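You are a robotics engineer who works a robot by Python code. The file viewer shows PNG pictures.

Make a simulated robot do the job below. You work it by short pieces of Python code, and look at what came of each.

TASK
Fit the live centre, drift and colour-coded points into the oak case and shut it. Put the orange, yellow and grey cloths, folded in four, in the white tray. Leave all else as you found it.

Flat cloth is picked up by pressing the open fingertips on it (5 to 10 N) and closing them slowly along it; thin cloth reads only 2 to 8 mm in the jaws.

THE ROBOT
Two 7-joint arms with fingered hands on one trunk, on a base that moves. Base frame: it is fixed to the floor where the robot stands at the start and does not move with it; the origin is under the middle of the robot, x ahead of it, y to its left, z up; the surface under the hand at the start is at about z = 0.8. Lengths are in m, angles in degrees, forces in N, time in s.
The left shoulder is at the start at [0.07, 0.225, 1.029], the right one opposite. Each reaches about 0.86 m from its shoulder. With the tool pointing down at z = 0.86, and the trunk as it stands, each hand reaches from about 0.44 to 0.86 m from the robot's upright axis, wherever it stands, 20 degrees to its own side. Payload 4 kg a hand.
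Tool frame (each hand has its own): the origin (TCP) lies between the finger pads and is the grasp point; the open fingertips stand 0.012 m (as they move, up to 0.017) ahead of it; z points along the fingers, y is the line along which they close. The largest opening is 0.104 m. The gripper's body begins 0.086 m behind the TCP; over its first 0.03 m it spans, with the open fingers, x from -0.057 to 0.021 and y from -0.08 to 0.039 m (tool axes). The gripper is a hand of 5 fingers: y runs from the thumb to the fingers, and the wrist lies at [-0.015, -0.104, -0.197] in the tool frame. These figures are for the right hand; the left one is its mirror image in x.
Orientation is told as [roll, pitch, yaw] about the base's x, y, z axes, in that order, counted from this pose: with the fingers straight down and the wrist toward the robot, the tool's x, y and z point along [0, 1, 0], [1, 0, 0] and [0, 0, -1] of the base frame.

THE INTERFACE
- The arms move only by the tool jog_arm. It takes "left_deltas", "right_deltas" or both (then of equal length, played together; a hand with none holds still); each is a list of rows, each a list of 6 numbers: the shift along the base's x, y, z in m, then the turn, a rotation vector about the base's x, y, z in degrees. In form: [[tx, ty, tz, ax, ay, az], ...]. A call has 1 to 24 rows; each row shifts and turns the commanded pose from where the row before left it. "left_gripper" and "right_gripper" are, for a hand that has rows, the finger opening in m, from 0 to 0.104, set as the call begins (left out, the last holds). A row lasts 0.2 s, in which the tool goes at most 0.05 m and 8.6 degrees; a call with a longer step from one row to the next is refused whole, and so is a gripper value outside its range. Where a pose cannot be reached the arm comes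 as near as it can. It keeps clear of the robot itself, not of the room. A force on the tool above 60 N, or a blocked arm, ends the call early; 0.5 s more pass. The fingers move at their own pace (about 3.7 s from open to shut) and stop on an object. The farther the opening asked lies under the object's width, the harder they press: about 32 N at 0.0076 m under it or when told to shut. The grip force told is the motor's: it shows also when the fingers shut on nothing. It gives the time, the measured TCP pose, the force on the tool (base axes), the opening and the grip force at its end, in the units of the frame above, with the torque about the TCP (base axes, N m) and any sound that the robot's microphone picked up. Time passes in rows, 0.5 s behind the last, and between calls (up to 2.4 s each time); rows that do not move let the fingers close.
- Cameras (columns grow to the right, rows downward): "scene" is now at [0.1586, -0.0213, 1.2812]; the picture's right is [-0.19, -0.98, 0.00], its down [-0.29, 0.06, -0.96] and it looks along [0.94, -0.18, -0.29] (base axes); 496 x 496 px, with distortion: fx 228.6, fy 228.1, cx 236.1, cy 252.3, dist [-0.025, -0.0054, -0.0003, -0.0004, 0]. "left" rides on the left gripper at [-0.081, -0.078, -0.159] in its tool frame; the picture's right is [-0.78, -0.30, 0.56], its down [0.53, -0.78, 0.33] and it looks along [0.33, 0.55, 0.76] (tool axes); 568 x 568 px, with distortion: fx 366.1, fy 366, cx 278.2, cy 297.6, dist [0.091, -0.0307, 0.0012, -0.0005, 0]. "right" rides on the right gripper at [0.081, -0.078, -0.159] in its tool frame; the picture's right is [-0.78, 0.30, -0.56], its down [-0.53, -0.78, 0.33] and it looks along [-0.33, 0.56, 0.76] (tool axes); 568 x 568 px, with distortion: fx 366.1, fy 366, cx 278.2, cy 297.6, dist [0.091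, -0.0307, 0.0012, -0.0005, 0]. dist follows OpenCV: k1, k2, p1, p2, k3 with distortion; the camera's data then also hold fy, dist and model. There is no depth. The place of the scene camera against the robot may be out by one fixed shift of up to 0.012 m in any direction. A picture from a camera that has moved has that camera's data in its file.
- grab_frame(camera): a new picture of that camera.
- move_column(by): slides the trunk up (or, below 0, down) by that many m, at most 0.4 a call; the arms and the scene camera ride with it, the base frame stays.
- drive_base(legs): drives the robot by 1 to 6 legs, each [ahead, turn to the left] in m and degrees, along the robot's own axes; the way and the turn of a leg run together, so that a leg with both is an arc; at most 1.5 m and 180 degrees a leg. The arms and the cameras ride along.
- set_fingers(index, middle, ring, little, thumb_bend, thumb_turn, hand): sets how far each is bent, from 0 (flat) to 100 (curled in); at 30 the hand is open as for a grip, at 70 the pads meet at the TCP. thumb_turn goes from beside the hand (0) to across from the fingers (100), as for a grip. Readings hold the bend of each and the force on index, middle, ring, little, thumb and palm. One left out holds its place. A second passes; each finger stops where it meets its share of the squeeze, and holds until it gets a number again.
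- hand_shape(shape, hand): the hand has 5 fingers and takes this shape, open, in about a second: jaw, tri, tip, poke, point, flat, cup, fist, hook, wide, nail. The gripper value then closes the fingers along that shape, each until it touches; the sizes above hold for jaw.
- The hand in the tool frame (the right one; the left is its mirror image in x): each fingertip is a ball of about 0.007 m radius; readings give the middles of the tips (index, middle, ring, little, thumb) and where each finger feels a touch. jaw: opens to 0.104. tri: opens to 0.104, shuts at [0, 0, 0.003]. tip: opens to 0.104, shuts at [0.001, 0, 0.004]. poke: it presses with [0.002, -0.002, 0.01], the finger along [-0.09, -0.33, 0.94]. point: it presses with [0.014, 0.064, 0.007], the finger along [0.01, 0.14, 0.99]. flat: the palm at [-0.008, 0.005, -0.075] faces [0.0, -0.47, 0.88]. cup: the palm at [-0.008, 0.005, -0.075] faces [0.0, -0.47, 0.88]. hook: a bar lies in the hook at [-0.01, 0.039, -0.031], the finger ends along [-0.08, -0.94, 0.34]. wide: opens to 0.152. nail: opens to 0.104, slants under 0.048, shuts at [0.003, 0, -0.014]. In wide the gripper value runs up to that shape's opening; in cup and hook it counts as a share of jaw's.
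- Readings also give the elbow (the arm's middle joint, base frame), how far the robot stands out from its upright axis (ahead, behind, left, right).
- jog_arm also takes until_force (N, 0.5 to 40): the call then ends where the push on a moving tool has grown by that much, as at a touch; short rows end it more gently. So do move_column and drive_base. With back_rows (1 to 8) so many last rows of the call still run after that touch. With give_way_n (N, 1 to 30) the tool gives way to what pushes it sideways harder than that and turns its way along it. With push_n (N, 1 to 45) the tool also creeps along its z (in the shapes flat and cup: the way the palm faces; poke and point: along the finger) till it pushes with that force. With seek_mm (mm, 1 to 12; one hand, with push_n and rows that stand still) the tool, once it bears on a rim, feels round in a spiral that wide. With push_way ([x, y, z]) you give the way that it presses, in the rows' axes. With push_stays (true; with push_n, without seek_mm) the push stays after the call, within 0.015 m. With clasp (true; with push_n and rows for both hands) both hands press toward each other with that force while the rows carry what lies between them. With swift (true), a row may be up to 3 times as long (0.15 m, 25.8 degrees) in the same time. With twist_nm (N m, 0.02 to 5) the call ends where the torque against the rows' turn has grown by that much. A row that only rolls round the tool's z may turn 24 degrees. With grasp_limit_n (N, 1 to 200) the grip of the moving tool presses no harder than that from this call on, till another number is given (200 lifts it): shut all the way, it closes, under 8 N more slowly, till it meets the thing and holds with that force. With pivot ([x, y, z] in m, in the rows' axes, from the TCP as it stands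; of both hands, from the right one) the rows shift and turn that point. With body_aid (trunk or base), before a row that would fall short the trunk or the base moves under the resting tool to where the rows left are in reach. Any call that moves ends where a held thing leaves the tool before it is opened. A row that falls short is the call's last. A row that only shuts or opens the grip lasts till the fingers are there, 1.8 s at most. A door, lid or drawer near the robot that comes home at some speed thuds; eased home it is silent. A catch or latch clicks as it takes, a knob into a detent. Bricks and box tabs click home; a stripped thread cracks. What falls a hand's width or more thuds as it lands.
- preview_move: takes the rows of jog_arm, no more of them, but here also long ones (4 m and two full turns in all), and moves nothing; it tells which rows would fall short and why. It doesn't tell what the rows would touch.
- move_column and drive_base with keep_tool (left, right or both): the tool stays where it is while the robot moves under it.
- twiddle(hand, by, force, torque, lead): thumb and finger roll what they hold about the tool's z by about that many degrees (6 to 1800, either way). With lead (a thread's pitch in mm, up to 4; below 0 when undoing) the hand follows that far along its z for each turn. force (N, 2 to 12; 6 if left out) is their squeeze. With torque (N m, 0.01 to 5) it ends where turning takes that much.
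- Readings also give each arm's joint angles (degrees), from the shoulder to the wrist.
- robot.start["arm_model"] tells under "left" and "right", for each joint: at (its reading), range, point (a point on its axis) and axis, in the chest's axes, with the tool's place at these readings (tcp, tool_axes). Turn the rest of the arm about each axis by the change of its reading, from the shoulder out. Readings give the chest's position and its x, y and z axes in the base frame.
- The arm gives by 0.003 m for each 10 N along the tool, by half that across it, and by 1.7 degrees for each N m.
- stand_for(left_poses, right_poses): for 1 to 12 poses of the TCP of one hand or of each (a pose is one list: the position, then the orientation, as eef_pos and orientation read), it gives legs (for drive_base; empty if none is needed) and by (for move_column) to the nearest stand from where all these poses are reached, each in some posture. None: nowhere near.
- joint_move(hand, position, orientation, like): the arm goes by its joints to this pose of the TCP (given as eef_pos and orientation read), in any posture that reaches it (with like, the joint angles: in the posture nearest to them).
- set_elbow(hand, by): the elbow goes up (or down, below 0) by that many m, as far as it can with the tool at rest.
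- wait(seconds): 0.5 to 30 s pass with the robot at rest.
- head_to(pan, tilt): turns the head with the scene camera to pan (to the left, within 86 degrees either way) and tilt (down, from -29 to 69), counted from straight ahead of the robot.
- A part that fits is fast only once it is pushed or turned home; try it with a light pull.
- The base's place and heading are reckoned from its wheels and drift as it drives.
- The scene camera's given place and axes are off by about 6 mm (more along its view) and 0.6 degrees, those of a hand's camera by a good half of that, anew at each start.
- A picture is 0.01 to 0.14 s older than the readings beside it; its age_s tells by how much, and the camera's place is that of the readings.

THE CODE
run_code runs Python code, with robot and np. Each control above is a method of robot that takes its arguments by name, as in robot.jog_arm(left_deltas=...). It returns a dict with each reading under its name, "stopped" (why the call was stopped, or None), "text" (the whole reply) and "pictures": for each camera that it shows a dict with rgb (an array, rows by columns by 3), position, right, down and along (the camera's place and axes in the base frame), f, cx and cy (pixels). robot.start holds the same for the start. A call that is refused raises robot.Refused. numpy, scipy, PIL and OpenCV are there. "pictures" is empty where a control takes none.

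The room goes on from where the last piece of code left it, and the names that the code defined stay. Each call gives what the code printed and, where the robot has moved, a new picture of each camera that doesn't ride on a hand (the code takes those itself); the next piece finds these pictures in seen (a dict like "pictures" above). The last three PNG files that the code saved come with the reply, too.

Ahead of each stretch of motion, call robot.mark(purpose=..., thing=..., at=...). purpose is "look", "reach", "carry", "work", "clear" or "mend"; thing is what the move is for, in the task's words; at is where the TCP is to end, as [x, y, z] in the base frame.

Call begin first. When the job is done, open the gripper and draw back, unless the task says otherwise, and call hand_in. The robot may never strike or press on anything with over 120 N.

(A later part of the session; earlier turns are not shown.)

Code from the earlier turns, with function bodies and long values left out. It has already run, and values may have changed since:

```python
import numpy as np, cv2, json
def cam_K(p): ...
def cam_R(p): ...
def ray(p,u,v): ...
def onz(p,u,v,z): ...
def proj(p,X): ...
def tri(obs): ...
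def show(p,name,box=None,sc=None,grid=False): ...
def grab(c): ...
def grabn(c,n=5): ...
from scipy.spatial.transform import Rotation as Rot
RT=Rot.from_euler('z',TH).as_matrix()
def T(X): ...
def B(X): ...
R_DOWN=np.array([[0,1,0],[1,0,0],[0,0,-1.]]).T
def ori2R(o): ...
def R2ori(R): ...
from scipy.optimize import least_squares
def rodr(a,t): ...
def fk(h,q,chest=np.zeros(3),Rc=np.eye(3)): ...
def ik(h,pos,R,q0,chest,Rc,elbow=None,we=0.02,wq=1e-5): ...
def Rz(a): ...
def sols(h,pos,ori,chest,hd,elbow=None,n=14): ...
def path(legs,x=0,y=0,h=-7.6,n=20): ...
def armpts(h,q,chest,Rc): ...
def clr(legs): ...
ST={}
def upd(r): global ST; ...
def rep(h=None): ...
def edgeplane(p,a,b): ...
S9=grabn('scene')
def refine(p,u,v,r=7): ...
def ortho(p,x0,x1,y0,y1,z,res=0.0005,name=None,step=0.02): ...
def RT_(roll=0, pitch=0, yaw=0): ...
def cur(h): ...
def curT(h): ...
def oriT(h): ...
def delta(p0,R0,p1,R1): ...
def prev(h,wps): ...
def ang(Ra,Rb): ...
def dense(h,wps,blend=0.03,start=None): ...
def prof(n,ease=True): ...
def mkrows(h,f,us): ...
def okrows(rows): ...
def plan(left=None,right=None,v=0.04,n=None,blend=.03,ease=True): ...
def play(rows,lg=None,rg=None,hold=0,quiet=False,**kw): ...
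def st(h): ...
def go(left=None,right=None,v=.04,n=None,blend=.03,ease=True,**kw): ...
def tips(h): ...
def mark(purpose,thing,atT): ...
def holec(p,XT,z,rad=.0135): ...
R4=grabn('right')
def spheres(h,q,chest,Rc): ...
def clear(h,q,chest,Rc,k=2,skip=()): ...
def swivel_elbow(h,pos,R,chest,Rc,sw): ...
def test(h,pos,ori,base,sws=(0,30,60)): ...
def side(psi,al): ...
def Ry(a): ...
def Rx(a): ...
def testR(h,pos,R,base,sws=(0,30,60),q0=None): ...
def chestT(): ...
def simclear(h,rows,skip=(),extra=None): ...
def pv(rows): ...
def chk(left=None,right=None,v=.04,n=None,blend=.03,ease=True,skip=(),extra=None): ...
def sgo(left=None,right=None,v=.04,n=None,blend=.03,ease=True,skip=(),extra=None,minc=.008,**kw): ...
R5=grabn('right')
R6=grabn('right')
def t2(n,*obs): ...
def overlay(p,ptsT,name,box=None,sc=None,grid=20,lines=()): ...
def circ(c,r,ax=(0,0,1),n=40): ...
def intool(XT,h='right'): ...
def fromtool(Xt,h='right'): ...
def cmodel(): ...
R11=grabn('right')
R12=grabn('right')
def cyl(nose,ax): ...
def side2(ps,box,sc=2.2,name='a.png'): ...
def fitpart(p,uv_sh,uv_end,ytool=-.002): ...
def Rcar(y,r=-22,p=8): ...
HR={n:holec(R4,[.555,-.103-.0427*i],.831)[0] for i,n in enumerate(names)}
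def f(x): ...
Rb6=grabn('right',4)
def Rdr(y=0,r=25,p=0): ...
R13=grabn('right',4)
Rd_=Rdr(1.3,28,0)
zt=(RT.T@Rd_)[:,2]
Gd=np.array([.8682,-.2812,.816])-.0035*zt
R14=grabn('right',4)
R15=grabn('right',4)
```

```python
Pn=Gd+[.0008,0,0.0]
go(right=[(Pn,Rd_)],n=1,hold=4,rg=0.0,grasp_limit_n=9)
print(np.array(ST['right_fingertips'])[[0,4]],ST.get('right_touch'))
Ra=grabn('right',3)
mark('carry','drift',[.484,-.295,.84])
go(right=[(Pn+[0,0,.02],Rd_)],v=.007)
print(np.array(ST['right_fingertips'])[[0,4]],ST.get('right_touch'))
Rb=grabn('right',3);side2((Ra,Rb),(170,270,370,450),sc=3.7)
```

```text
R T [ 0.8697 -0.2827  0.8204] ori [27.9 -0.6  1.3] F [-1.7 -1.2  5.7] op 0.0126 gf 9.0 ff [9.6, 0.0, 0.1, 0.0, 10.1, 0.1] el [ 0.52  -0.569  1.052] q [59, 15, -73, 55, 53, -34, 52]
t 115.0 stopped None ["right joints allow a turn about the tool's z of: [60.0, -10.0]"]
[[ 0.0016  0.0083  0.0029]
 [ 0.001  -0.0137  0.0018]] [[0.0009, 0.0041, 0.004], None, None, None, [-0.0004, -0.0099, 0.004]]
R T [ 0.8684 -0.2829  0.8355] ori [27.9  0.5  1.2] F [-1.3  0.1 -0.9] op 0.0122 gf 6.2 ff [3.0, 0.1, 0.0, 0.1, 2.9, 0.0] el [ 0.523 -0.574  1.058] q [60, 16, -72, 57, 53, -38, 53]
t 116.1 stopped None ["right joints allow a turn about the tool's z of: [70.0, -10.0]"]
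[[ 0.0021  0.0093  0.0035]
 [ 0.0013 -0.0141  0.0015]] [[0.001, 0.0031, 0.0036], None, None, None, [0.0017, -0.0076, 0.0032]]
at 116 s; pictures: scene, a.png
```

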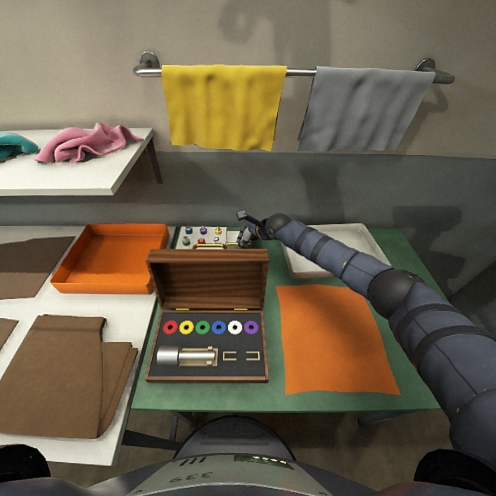

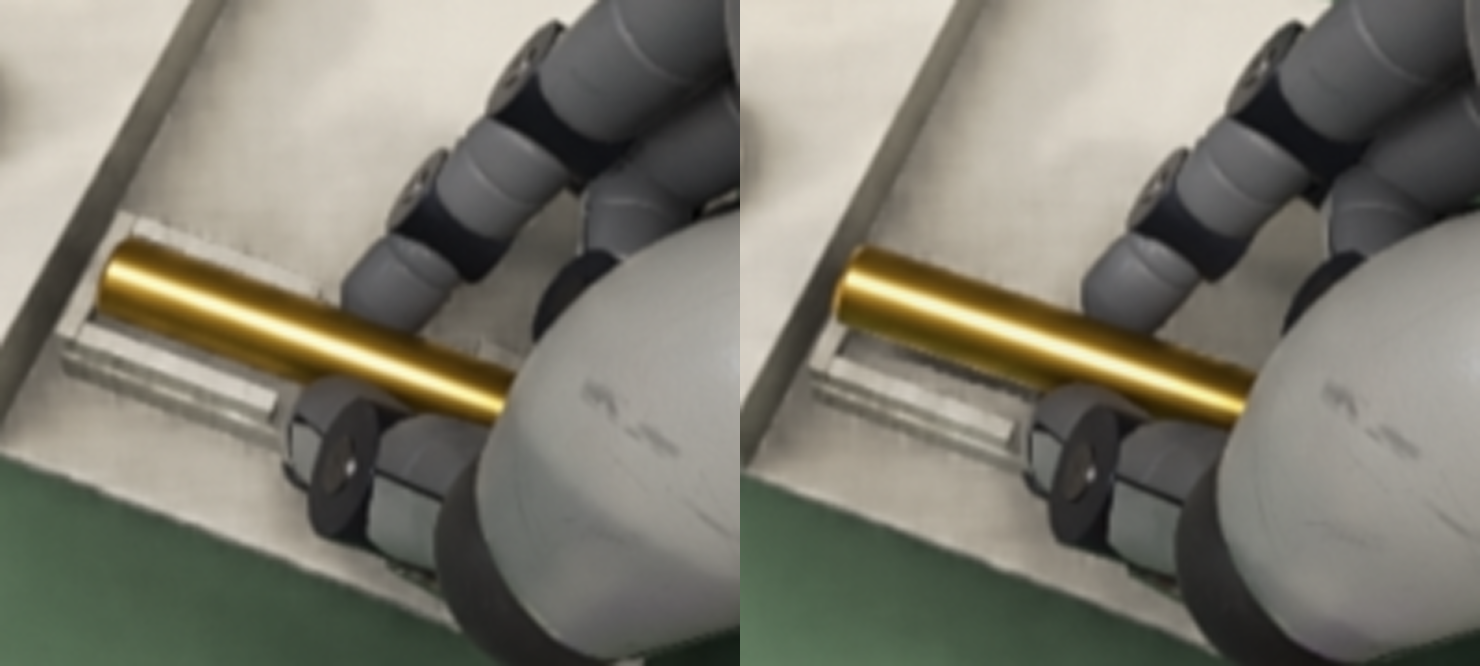

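```python
sgo(right=[([.866,-.285,.85],Rd_),([.805,-.32,.862],Rd_)],v=.02,blend=.012,skip=('table',))
upd(robot.move_column(by=0.195));st('right');print(np.array(ST['right_fingertips'])[[0,4]],ST.get('right_touch'),ST['chest position'])
Rb2=grabn('right',3);side2((Rb,Rb2),(170,270,370,450),sc=3.7)
W=[([.62,-.30,1.05],Rd_),([.55,-.29,1.04],Rd_),([.50,-.29,.93],Rd_),([.484,-.295,.865],Rd_)]
chk(right=W,v=.035,blend=.03,skip=('table',));
```

```text
6 rows: every row is in reach
   right [(0.026, 'lidtop', 'cam', 5), (0.053, 'handle', 'cam', 2), (0.053, 'wtray', 'hand', 5), (0.055, 'lidlow', 'hand', 5)] [56, 30, -71, 83, 44, -44, 65] [0.49, -0.65, 1.05]
R T [ 0.805  -0.3204  0.8625] ori [27.9  0.   1.1] F [ 0.5  0.8 -1.2] op 0.0108 gf 9.0 ff [6.9, 0.0, 0.1, 0.0, 6.8, 0.0] el [ 0.49  -0.654  1.057] q [56, 30, -72, 83, 44, -44, 66]
t 117.8 stopped None ["right joints allow a turn about the tool's z of: [110.0, -20.0]"]
R T [ 0.8054 -0.3201  1.0564] ori [27.9  0.   1.2] F [-1.5 -0.3 -0.9] op 0.0101 gf 8.7 ff [7.0, 0.0, 0.1, 0.0, 6.8, 0.0] el [ 0.491 -0.654  1.253] q [57, 30, -72, 83, 45, -44, 66]
[[ 0.0017  0.0071  0.0027]
 [ 0.0007 -0.0142  0.0028]] [[0.0005, 0.0043, 0.0027], None, None, None, [0.0009, -0.0076, 0.0027]] [0.2018, -0.2591, 1.4089]
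15 rows: every row is in reach
   right [(0.019, 'case', 'finger', 14), (0.025, 'post', 'upper', 14), (0.032, 'lidtop', 'finger', 5), (0.047, 'lidlow', 'finger', 10)] [14, 36, -81, 106, -23, -46, 108] [0.31, -0.69, 1.14]
at 121 s; pictures: scene, a.png
```

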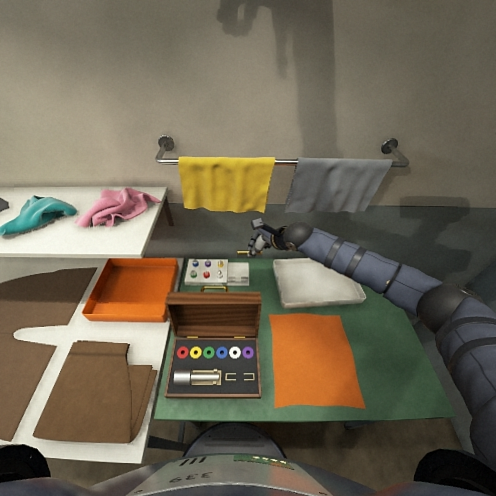

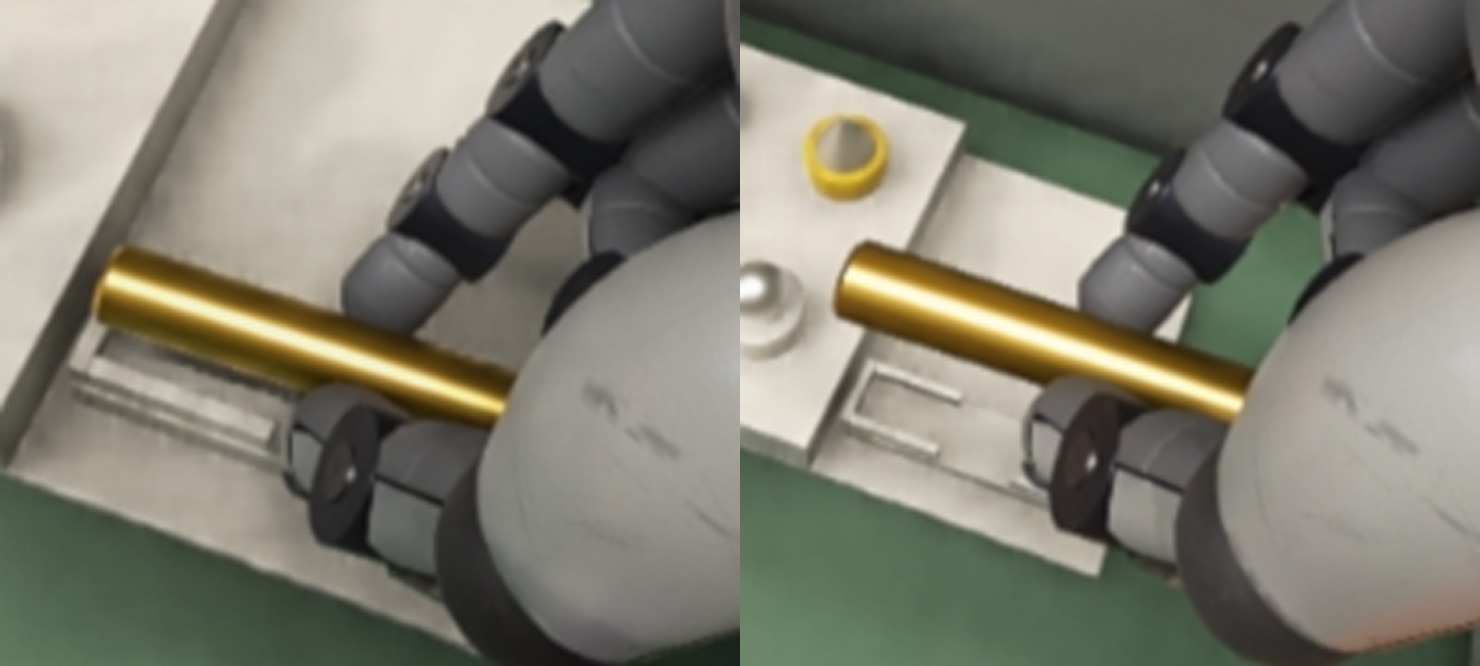

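```python
Rd2=Rdr(1.3,28,4)
sgo(right=[([.62,-.30,1.05],Rd_),([.55,-.29,1.04],Rd2),([.497,-.292,.915],Rd2)],v=.035,blend=.03,skip=('table',))
ch,Rc=chestT();print(clear('right',np.array(ST['right_joint angles']),ch,Rc,k=3))
R16=grabn('right',3);show(R16,'a.png',grid=20)
chk(right=[([.484,-.295,.838],Rd2)],v=.02,skip=('table','case'));
```

```text
13 rows: every row is in reach
   right [(0.032, 'lidtop', 'finger', 5), (0.036, 'post', 'upper', 12), (0.043, 'lidlow', 'finger', 10), (0.049, 'cloths', 'hand', 0)] [20, 38, -80, 115, -9, -53, 102] [0.34, -0.7, 1.16]
R T [ 0.4962 -0.2919  0.9155] ori [28.1  3.9  1.6] F [-1.2 -0.1 -0.8] op 0.0101 gf 9.8 ff [7.0, 0.0, 0.1, 0.0, 6.9, 0.0] el [ 0.338 -0.696  1.156] q [20, 39, -81, 115, -9, -53, 102]
t 123.8 stopped None ["right joints allow a turn about the tool's z of: [120.0, -330.0]"]
[(0.036, 'post', 'upper'), (0.059, 'lidlow', 'hand'), (0.088, 'lidtop', 'hand')]
6 rows: every row is in reach
   right [(0.03, 'post', 'upper', 5), (0.058, 'lidlow', 'finger', 0), (0.089, 'lidtop', 'hand', 0), (0.091, 'fence', 'upper', 5)] [15, 35, -81, 101, -18, -43, 108] [0.32, -0.68, 1.14]
at 124 s; pictures: scene, a.png
```

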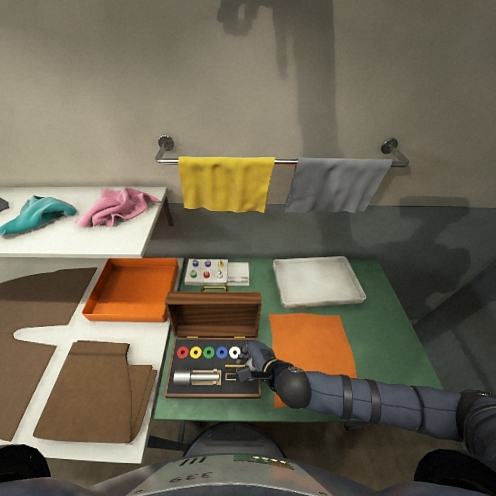

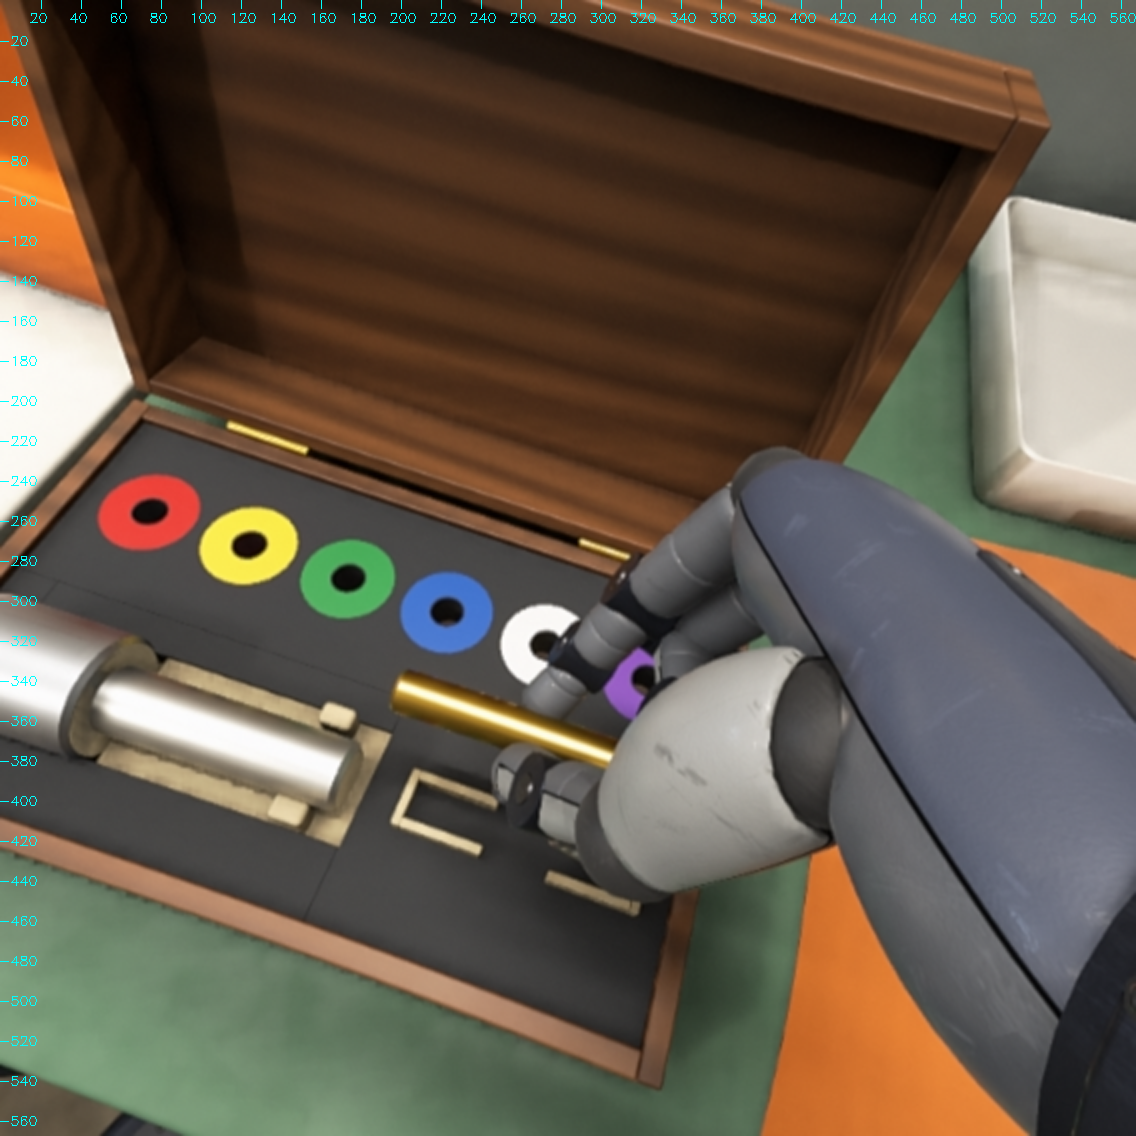

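```python
show(R16,'a.png',(180,320,340,470),sc=7,grid=10)
t2('br FL top',(R16,194.7,411),(R4,184,396),(Rb6,97.5,274));t2('br RL top',(R16,206,384),(R4,196.5,373.5),(Rb6,75,304.5))
ortho(R16,.455,.51,-.35,-.24,.8345,res=.0001,name='b.png',step=.01)
def rodpose(p,uvL,uvM):
    c0=np.array([.001,-.0025,.003])
    def f(x):
        a=x[:3];d=x[3:]/np.linalg.norm(x[3:]);l=proj(p,B(fromtool(a+.040*d)));m=proj(p,B(fromtool(a-.02*d)));u=(m-l)/np.linalg.norm(m-l);w=np.array(uvM)-l
        return np.r_[l-uvL,u[0]*w[1]-u[1]*w[0],(a-c0)*[700,1200,1200],(d@np.array([np.sin(np.radians(28)),0,np.cos(np.radians(28))]))*40,np.linalg.norm(x[3:])-1]
    o=least_squares(f,[*c0,.88,0,-.47]);return o.x[:3],o.x[3:]/np.linalg.norm(o.x[3:]),o.fun.round(1)
print(rodpose(R16,(199.5,345.5),(300,378.5)))
```

```text
br FL top [ 0.4733 -0.2499  0.8357] [0.0006, 0.0022, 0.0024]
br RL top [ 0.4925 -0.2499  0.837 ] [0.0006, 0.0014, 0.002]
(array([ 0.0078, -0.0035,  0.004 ]), array([ 0.8635, -0.325 , -0.3857]), array([ 1.6,  0.2,  0.2,  4.8, -1.2,  1.3,  2.6, -0. ]))
at 124 s; pictures: a.png, b.png
```

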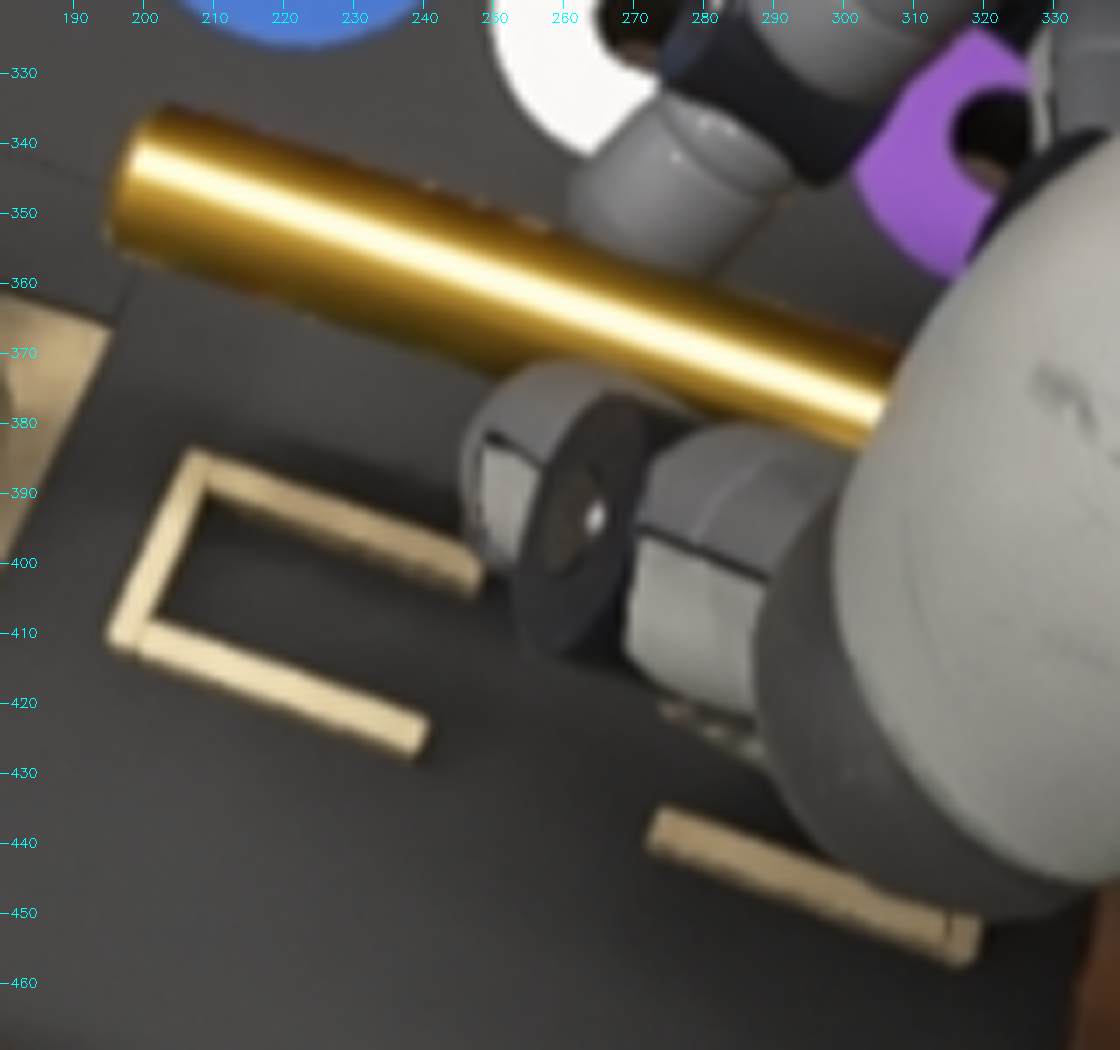

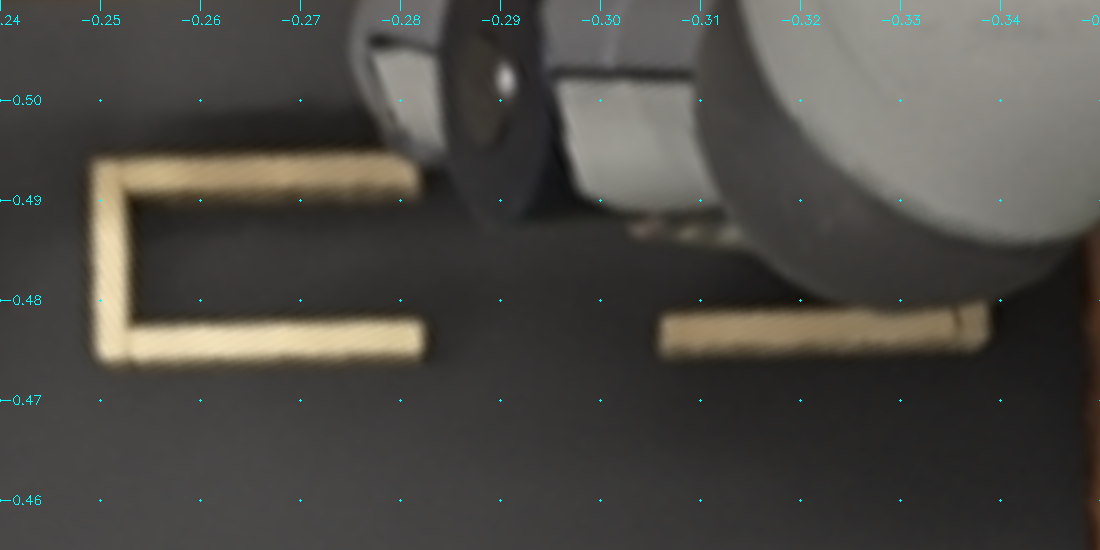

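```python
def rodpose(p,uvL,uvM):
    c0=np.array([-.001,-.003,.0045]);up=np.array([np.sin(np.radians(28)),0,-np.cos(np.radians(28))])
    def f(x):
        a=x[:3];d=x[3:]/np.linalg.norm(x[3:]);l=proj(p,B(fromtool(a+.040*d)));m=proj(p,B(fromtool(a-.02*d)));u=(m-l)/np.linalg.norm(m-l);w=np.array(uvM)-l
        return np.r_[l-uvL,u[0]*w[1]-u[1]*w[0],(a-c0)*[500,1000,800],(d@up)*40,np.linalg.norm(x[3:])-1]
    o=least_squares(f,[*c0,.88,0,.47]);return o.x[:3],o.x[3:]/np.linalg.norm(o.x[3:]),o.fun.round(1)
ra,rd,e=rodpose(R16,(199.5,345.5),(300,378));print(ra,rd,e)
def align(d_tool,d_goal,R):
    dw=R@d_tool;v_=np.cross(dw,d_goal);n=np.linalg.norm(v_)
    return Rot.from_rotvec(v_/max(n,1e-9)*np.arcsin(n)).as_matrix()@R
dg=np.array([-np.sin(np.radians(1.3)),np.cos(np.radians(1.3)),0])
Rdp=align(rd,dg,RT.T@Rdr(1.3,28,1));Pdp=np.array([.4852,-.2942,.8295+.0055])-Rdp@ra;print(R2ori(Rdp),Pdp)
sgo(right=[(Pdp+[0,0,.03],RT@Rdp),(Pdp+[0,0,.0135],RT@Rdp)],v=.02,blend=.01,skip=('table','case'))
R17=grabn('right',4);print(fromtool(ra),fromtool(ra+.04*rd),fromtool(ra-.04*rd))
def brk(z): 
    c=np.array([.4852,-.2942,z]);e=np.array([dg[1],-dg[0],0])
    return [c+dg*.012+e*.0068,c+dg*.0413+e*.0068,c+dg*.0413-e*.0068,c+dg*.012-e*.0068]
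overlay(R17,[],'a.png',(170,290,350,450),grid=10,lines=[brk(.8345),[fromtool(ra+.04*rd),fromtool(ra-.04*rd)],circ(fromtool(ra+.04*rd),.0055,dg)])
```

```text
[-0.0009 -0.0019  0.0038] [ 0.8821 -0.0189  0.4706] [-0.2  0.1 -0.5  0.   1.1 -0.6 -0.1 -0. ]
[28.0604  1.0006  0.2149] [ 0.4871 -0.2951  0.8387]
5 rows: every row is in reach
   right [(0.026, 'post', 'upper', 4), (0.059, 'lidlow', 'finger', 0), (0.086, 'fence', 'upper', 3), (0.09, 'lidtop', 'hand', 0)] [13, 35, -80, 104, -23, -45, 109] [0.31, -0.68, 1.14]
R T [ 0.4874 -0.2951  0.8524] ori [28.1  1.1  0.1] F [-1.7 -0.7 -0.7] op 0.0101 gf 9.7 ff [6.9, 0.0, 0.1, 0.1, 6.8, 0.0] el [ 0.31  -0.68   1.136] q [14, 35, -80, 104, -23, -45, 109]
t 125.2 stopped None ["right joints allow a turn about the tool's z of: [150.0, -320.0]"]
[ 0.4855 -0.2942  0.8487] [ 0.4847 -0.2542  0.8487] [ 0.4863 -0.3342  0.8486]
at 125 s; pictures: scene, a.png
```

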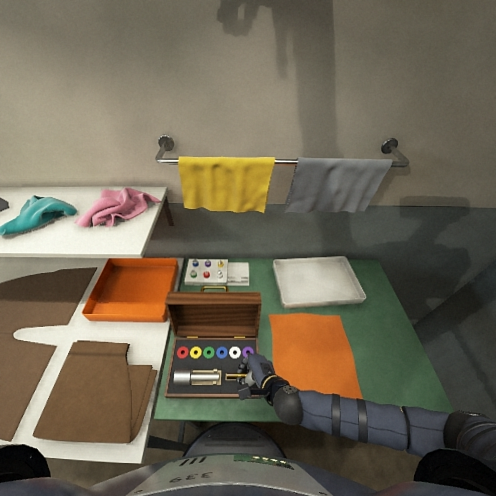

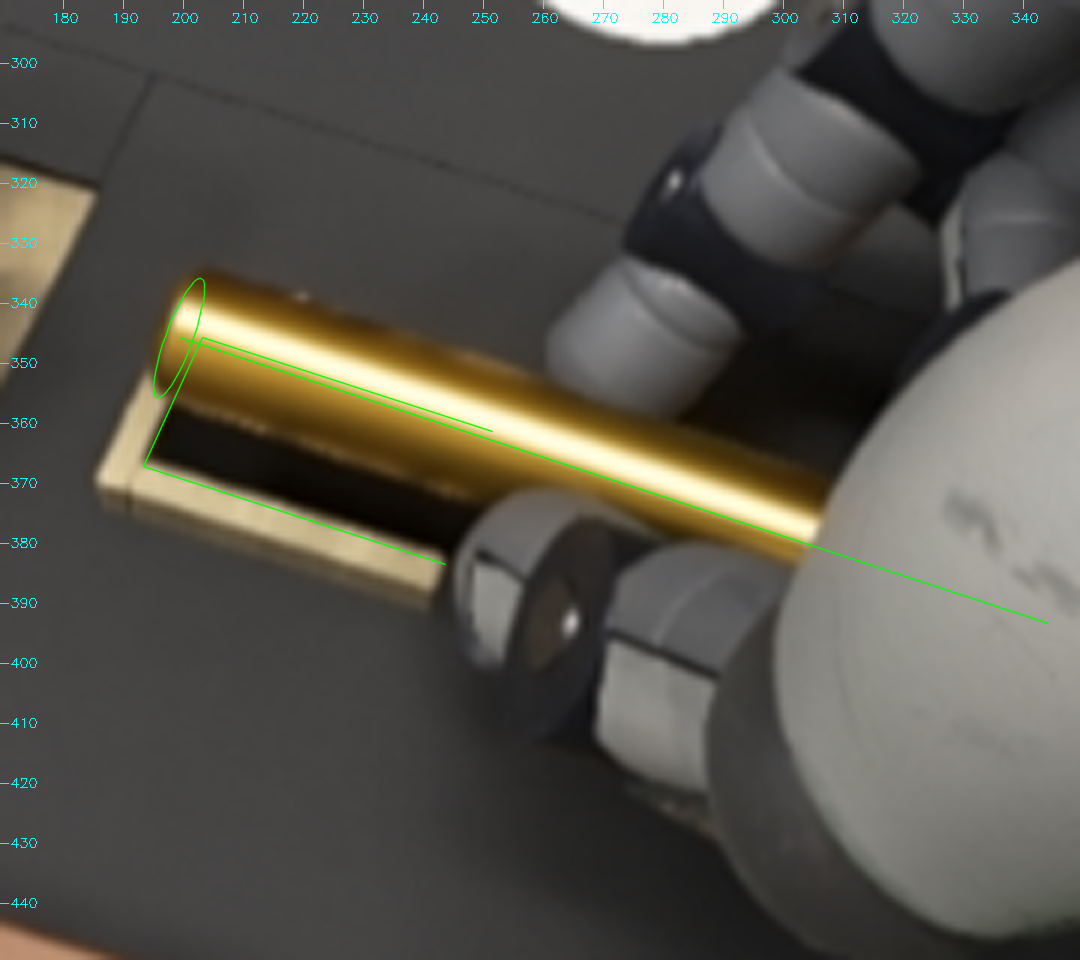

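```python
go(right=[(Pdp+[0,0,-.001],RT@Rdp)],v=.0025,ease=False,until_force=5)
print(tips('right')[[0,4]],fromtool(ra),ST.get('right_touch'))
R18=grabn('right',4)
overlay(R18,[],'a.png',(170,290,350,450),grid=10,lines=[brk(.8345),[fromtool(ra+.04*rd),fromtool(ra-.04*rd)]])
```

```text
R T [ 0.4874 -0.2956  0.8414] ori [28.   1.   0.1] F [-2.3 -1.2  1. ] op 0.0104 gf 9.0 ff [8.7, 0.0, 0.0, 0.1, 7.5, 0.1] el [ 0.306 -0.676  1.133] q [13, 34, -80, 101, -24, -44, 110]
t 127.2 stopped stopped in row 6 (right hand): the force on the tool changed by as much as was asked; the commanded pose now lies on the row's line, as far along as the tool got ["right joints allow a turn about the tool's z of: [150.0, -320.0]", "stopped in row 6 (right hand): the force on the tool changed by as much as was asked; the commanded pose now lies on the row's line, as far along as the tool got"]
[[ 0.4944 -0.2929  0.8397]
 [ 0.473  -0.2923  0.8412]] [ 0.4855 -0.2947  0.8377] [[0.0004, 0.0049, 0.005], None, None, None, [0.0008, -0.0084, 0.0036]]
at 127 s; pictures: scene, a.png
```

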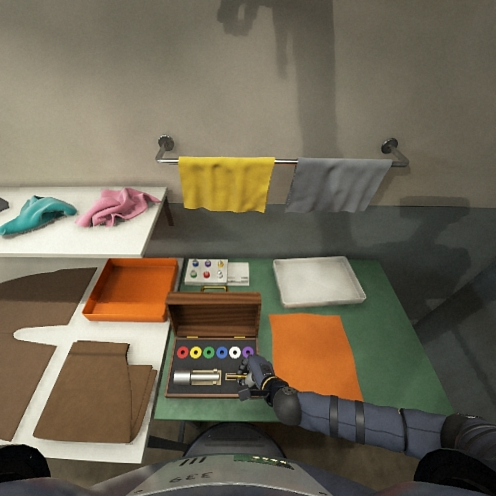

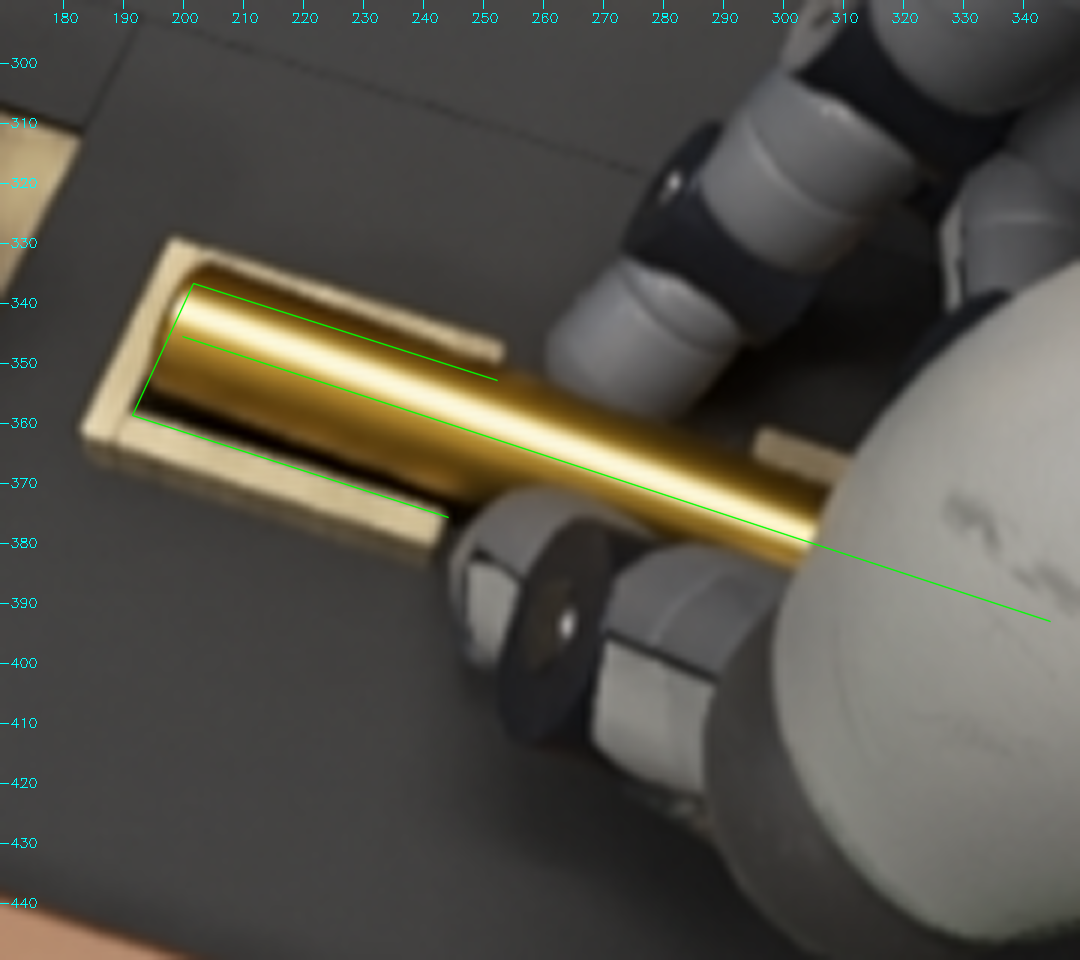

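```python
mark('clear','drift',[.72,-.50,1.03])
Pn=curT('right')
go(right=[(Pn,RT@Rdp)],n=1,hold=2,rg=0.024,grasp_limit_n=200)
sgo(right=[(Pn+[0,0,.03],RT@Rdp),([.505,-.31,.93],Rdr(0,22,4))],v=.03,skip=('case',))
R19=grabn('right',4);show(R19,'a.png',(0,200,400,520),grid=20)
print('white corner',T(onz(S9,131,463,.8)),'green corner',T(onz(S9,146.5,415,.8)))
PT=dict(blue=(.934,-.095),purple=(.934,-.150),yellow=(.934,-.205),green=(.874,-.095),red=(.874,-.150),white=(.874,-.205))
for base in[(.197,-.293,-12,1.33),(.197,-.293,-12,1.36)]:
    print(base)
    for n,o in[('blue',[15,0,10]),('green',[15,0,20]),('yellow',[0,0,0]),('white',[0,0,0])]:
        print(n,o);testR('left',[*PT[n],.838],Rz(o[2])@Rx(o[0])@R_DOWN,base,sws=(40,75,120))
```

```text
R T [ 0.4873 -0.2951  0.8419] ori [28.1  1.   0.1] F [-2.7 -1.7  2.2] op 0.0256 gf 0.1 ff [2.0, 0.1, 0.1, 0.0, 0.8, 0.1] el [ 0.306 -0.676  1.133] q [13, 34, -80, 101, -24, -44, 110]
t 128.2 stopped None ["right joints allow a turn about the tool's z of: [150.0, -320.0]"]
5 rows: every row is in reach
   right [(0.025, 'post', 'upper', 0), (0.042, 'table', 'finger', 0), (0.049, 'lidlow', 'finger', 4), (0.079, 'lidtop', 'finger', 4)] [22, 39, -80, 119, -5, -62, 97] [0.35, -0.7, 1.16]
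R T [ 0.5044 -0.3099  0.9297] ori [22.   4.   0.1] F [-0.4  0.3 -2.3] op 0.0238 gf 0.0 ff [0.0, 0.1, 0.0, 0.0, 0.0, 0.0] el [ 0.346 -0.697  1.161] q [22, 39, -80, 119, -5, -62, 97]
t 129.6 stopped None ["right joints allow a turn about the tool's z of: [100.0, -340.0]"]
white corner [ 0.2789 -0.0319  0.8   ] green corner [ 0.3773 -0.0446  0.8   ]
(0.197, -0.293, -12, 1.33)
blue [15, 0, 10]
  sw 40 d 0.607 err 0.000 [ 43  17 -34  45  -1 -57  41] [ 0.55 -0.05  1.11] [(0.018, 'lidtop', 'fore'), (0.028, 'wall', 'hand'), (0.031, 'shelf', 'fore')]
  sw 75 d 0.607 err 0.000 [ 53  25 -70  45  22 -55  57] [ 0.58 -0.02  1.15] [(-0.01, 'shelf', 'fore'), (0.028, 'wall', 'hand'), (0.038, 'bin', 'hand')]
  sw 120 d 0.607 err 0.000 [  71   24 -120   45   52  -44   75] [ 0.62 -0.03  1.22] [(-0.03, 'shelf', 'fore'), (0.028, 'wall', 'hand'), (0.038, 'bin', 'hand')]
green [15, 0, 20]
  sw 40 d 0.567 err 0.000 [ 33  20 -34  63  -5 -72  53] [ 0.52 -0.02  1.08] [(-0.003, 'lidtop', 'fore'), (0.019, 'handle', 'fore'), (0.036, 'bin', 'hand')]
  sw 75 d 0.567 err 0.000 [ 49  31 -71  63  18 -70  72] [0.56 0.02 1.14] [(0.004, 'shelf', 'fore'), (0.023, 'lidtop', 'fore'), (0.031, 'handle', 'fore')]
  sw 120 d 0.567 err 0.000 [  74   29 -123   63   47  -57   94] [ 0.62 -0.01  1.24] [(-0.029, 'shelf', 'fore'), (0.036, 'bin', 'hand'), (0.04, 'handle', 'fore')]
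yellow [0, 0, 0]
  sw 40 d 0.605 err 0.000 [ 43  15 -37  46  13 -48  36] [ 0.55 -0.07  1.11] [(0.017, 'lidtop', 'fore'), (0.029, 'handle', 'fore'), (0.029, 'wall', 'hand')]
  sw 75 d 0.605 err 0.000 [ 54  22 -73  46  33 -42  54] [ 0.59 -0.04  1.15] [(-0.002, 'shelf', 'fore'), (0.029, 'wall', 'hand'), (0.042, 'lidtop', 'fore')]
  sw 120 d 0.605 err 0.000 [  72   20 -121   46   56  -30   76] [ 0.62 -0.05  1.22] [(-0.005, 'shelf', 'fore'), (0.029, 'wall', 'hand'), (0.065, 'handle', 'fore')]
white [0, 0, 0]
  sw 40 d 0.554 err 0.000 [ 32  20 -36  68   9 -57  42] [ 0.51 -0.03  1.07] [(-0.005, 'lidtop', 'fore'), (0.012, 'handle', 'fore'), (0.035, 'lidlow', 'fore')]
  sw 75 d 0.554 err 0.000 [ 49  31 -73  68  24 -51  66] [0.56 0.02 1.14] [(0.01, 'shelf', 'fore'), (0.02, 'lidtop', 'fore'), (0.022, 'handle', 'fore')]
  sw 120 d 0.554 err 0.000 [  76   27 -124   68   39  -37   97] [ 0.62 -0.01  1.24] [(-0.02, 'shelf', 'fore'), (0.027, 'handle', 'fore'), (0.043, 'lidtop', 'fore')]
(0.197, -0.293, -12, 1.36)
blue [15, 0, 10]
  sw 40 d 0.623 err 0.000 [ 44  15 -35  35  -3 -50  43] [ 0.56 -0.07  1.14] [(0.022, 'shelf', 'fore'), (0.028, 'wall', 'hand'), (0.032, 'lidtop', 'fore')]
  sw 75 d 0.623 err 0.000 [ 53  21 -71  35  21 -49  57] [ 0.58 -0.04  1.17] [(-0.006, 'shelf', 'fore'), (0.028, 'wall', 'hand'), (0.038, 'bin', 'hand')]
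  sw 120 d 0.623 err 0.000 [  66   20 -118   35   53  -40   72] [ 0.61 -0.05  1.22] [(-0.012, 'shelf', 'fore'), (0.028, 'wall', 'hand'), (0.038, 'bin', 'hand')]
green [15, 0, 20]
  sw 40 d 0.584 err 0.000 [ 34  19 -34  56  -7 -67  55] [ 0.52 -0.03  1.11] [(0.006, 'lidtop', 'fore'), (0.023, 'handle', 'fore'), (0.036, 'bin', 'hand')]
  sw 75 d 0.584 err 0.000 [ 47  28 -71  56  17 -66  73] [0.56 0.   1.16] [(-0.002, 'shelf', 'fore'), (0.029, 'lidtop', 'fore'), (0.032, 'handle', 'fore')]
  sw 120 d 0.584 err 0.000 [  70   26 -122   56   46  -54   94] [ 0.61 -0.02  1.24] [(-0.02, 'shelf', 'fore'), (0.036, 'bin', 'hand'), (0.04, 'handle', 'fore')]
yellow [0, 0, 0]
  sw 40 d 0.620 err 0.000 [ 44  12 -38  37  13 -41  36] [ 0.56 -0.08  1.14] [(0.029, 'wall', 'hand'), (0.031, 'lidtop', 'fore'), (0.039, 'handle', 'fore')]
  sw 75 d 0.620 err 0.000 [ 53  18 -74  37  33 -37  53] [ 0.58 -0.06  1.17] [(0.01, 'shelf', 'fore'), (0.029, 'wall', 'hand'), (0.05, 'lidtop', 'fore')]
  sw 120 d 0.620 err 0.000 [  67   16 -120   37   59  -26   72] [ 0.61 -0.07  1.23] [(0.012, 'shelf', 'fore'), (0.029, 'wall', 'hand'), (0.065, 'handle', 'fore')]
white [0, 0, 0]
  sw 40 d 0.571 err 0.000 [ 32  18 -37  62   8 -52  43] [ 0.51 -0.03  1.1 ] [(0.005, 'lidtop', 'fore'), (0.015, 'handle', 'fore'), (0.044, 'lidlow', 'fore')]
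  sw 75 d 0.571 err 0.000 [ 47  28 -73  62  22 -47  66] [0.56 0.   1.16] [(0.007, 'shelf', 'fore'), (0.023, 'handle', 'fore'), (0.024, 'lidtop', 'fore')]
  sw 120 d 0.571 err 0.000 [  71   25 -124   62   37  -35   97] [ 0.62 -0.03  1.25] [(-0.01, 'shelf', 'fore'), (0.027, 'handle', 'fore'), (0.043, 'lidtop', 'fore')]
at 130 s; pictures: scene, a.png
```

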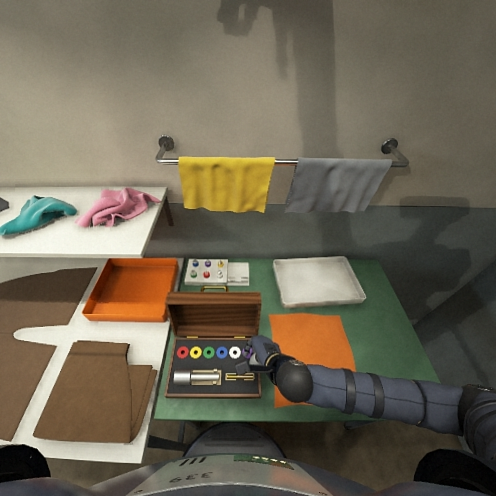

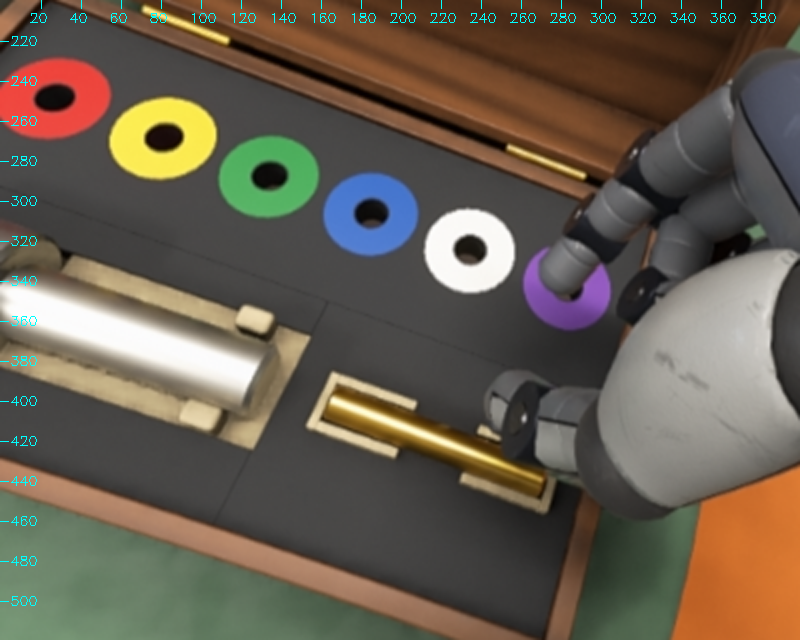

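```python
for base in[(.165,-.286,36,1.31)]:
    print(base)
    for n,o in[('blue',[0,0,20]),('green',[0,0,20]),('red',[0,0,20]),('yellow',[0,0,20]),('white',[0,0,20])]:
        print(n,o);testR('right',[*PT[n],.838],Rz(o[2])@Rx(o[0])@R_DOWN,base,sws=(50,80,120))
    for n,o in[('red',[0,0,20]),('purple',[0,0,20]),('purple',[0,0,45])]:
        print('hole',n,o);testR('right',[*HR[n][:2],.844],Rz(o[2])@Rx(o[0])@R_DOWN,base,sws=(50,80,120))
```

```text
(0.165, -0.286, 36, 1.31)
blue [0, 0, 20]
  sw 50 d 0.627 err 0.000 [ 53  16 -45  32  25 -42  34] [ 0.61 -0.34  1.13] [(0.023, 'wall', 'hand'), (0.028, 'bracket', 'cam'), (0.038, 'lidtop', 'fore')]
  sw 80 d 0.627 err 0.000 [ 60  20 -76  32  45 -37  45] [ 0.63 -0.34  1.16] [(0.023, 'wall', 'hand'), (0.028, 'bracket', 'cam'), (0.047, 'bin', 'hand')]
  sw 120 d 0.627 err 0.000 [  71   19 -118   32   75  -28   55] [ 0.65 -0.33  1.2 ] [(0.023, 'wall', 'hand'), (0.028, 'bracket', 'cam'), (0.047, 'bin', 'hand')]
green [0, 0, 20]
  sw 50 d 0.582 err 0.000 [ 42  23 -44  57  17 -54  46] [ 0.6  -0.39  1.09] [(0.009, 'lidtop', 'fore'), (0.019, 'handle', 'fore'), (0.045, 'bin', 'hand')]
  sw 80 d 0.582 err 0.000 [ 56  29 -77  57  32 -48  63] [ 0.64 -0.4   1.15] [(0.032, 'handle', 'fore'), (0.037, 'lidtop', 'fore'), (0.045, 'bin', 'hand')]
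  sw 120 d 0.582 err 0.000 [  76   26 -122   57   51  -35   85] [ 0.67 -0.36  1.23] [(0.039, 'handle', 'fore'), (0.045, 'bin', 'hand'), (0.055, 'lidtop', 'fore')]
red [0, 0, 20]
  sw 50 d 0.557 err 0.000 [ 35  29 -38  67  18 -55  42] [ 0.59 -0.44  1.08] [(0.002, 'lidtop', 'fore'), (0.015, 'handle', 'fore'), (0.043, 'lidlow', 'fore')]
  sw 80 d 0.557 err 0.000 [ 51  38 -72  67  31 -48  62] [ 0.64 -0.45  1.14] [(0.032, 'handle', 'fore'), (0.035, 'lidtop', 'fore'), (0.078, 'lidlow', 'fore')]
  sw 120 d 0.557 err 0.000 [  77   35 -122   67   43  -35   89] [ 0.68 -0.41  1.24] [(0.036, 'handle', 'fore'), (0.056, 'lidtop', 'cam'), (0.081, 'lidlow', 'cam')]
yellow [0, 0, 20]
  sw 50 d 0.586 err 0.000 [ 38  31 -33  55  26 -48  29] [ 0.6  -0.45  1.09] [(0.018, 'lidtop', 'fore'), (0.023, 'wall', 'hand'), (0.056, 'handle', 'fore')]
  sw 80 d 0.586 err 0.000 [ 51  40 -67  55  40 -40  46] [ 0.64 -0.46  1.15] [(0.023, 'wall', 'hand'), (0.055, 'lidtop', 'fore'), (0.071, 'handle', 'fore')]
  sw 120 d 0.586 err 0.000 [  73   39 -118   55   56  -26   69] [ 0.67 -0.43  1.22] [(0.023, 'wall', 'hand'), (0.061, 'cloths', 'fore'), (0.082, 'handle', 'cam')]
white [0, 0, 20]
  sw 50 d 0.537 err 0.000 [ 28  34 -30  74  20 -55  38] [ 0.57 -0.48  1.07] [(-0.002, 'lidtop', 'fore'), (0.024, 'handle', 'cam'), (0.039, 'lidlow', 'fore')]
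  sw 80 d 0.537 err 0.000 [ 44  45 -65  74  30 -48  59] [ 0.63 -0.5   1.14] [(0.024, 'handle', 'cam'), (0.033, 'lidtop', 'fore'), (0.075, 'lidlow', 'fore')]
  sw 120 d 0.537 err 0.000 [  76   44 -121   74   38  -34   90] [ 0.68 -0.46  1.24] [(0.024, 'handle', 'cam'), (0.056, 'lidtop', 'cam'), (0.081, 'lidlow', 'cam')]
hole red [0, 0, 20]
  sw 50 d 0.399 err 0.000 [ 28  27 -73 110  -3 -91  88] [ 0.55 -0.45  1.05] [(-0.0, 'lidlow', 'hand'), (0.041, 'lidtop', 'hand'), (0.053, 'case', 'hand')]
  sw 80 d 0.399 err 0.000 [  55   28 -104  110   14  -89  113] [ 0.63 -0.4   1.13] [(-0.0, 'lidlow', 'hand'), (0.041, 'lidtop', 'hand'), (0.053, 'case', 'hand')]
  sw 120 d 0.399 err 0.000 [  83   12 -139  110   31  -75  144] [ 0.65 -0.28  1.26] [(-0.0, 'lidlow', 'hand'), (0.041, 'lidtop', 'hand'), (0.053, 'case', 'hand')]
hole purple [0, 0, 20]
  sw 50 d 0.298 err 0.000 [-32  39 -19 132 -13 -66  61] [ 0.37 -0.66  1.08] [(-0.006, 'lidlow', 'hand'), (0.036, 'lidtop', 'hand'), (0.053, 'case', 'hand')]
  sw 80 d 0.298 err 0.000 [ -8  61 -52 132 -13 -72  91] [ 0.51 -0.66  1.14] [(-0.006, 'lidlow', 'hand'), (0.036, 'lidtop', 'hand'), (0.053, 'case', 'hand')]
  sw 120 d 0.298 err 0.000 [  65   58 -136  132   -8  -79  129] [ 0.65 -0.55  1.22] [(-0.006, 'lidlow', 'hand'), (0.036, 'lidtop', 'hand'), (0.053, 'case', 'hand')]
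hole purple [0, 0, 45]
  sw 50 d 0.306 err 0.000 [-39  29  -1 130  13 -52  13] [ 0.31 -0.65  1.07] [(-0.012, 'lidlow', 'hand'), (0.031, 'lidtop', 'hand'), (0.05, 'post', 'upper')]
  sw 80 d 0.306 err 0.000 [-32  55 -20 130   1 -48  50] [ 0.44 -0.69  1.13] [(-0.012, 'lidlow', 'hand'), (0.031, 'lidtop', 'hand'), (0.053, 'case', 'hand')]
  sw 120 d 0.306 err 0.000 [  46   73 -112  130  -16  -53   98] [ 0.6  -0.63  1.22] [(-0.012, 'lidlow', 'hand'), (0.031, 'lidtop', 'hand'), (0.053, 'case', 'hand')]
at 130 s; pictures: none, as the robot has not moved
```

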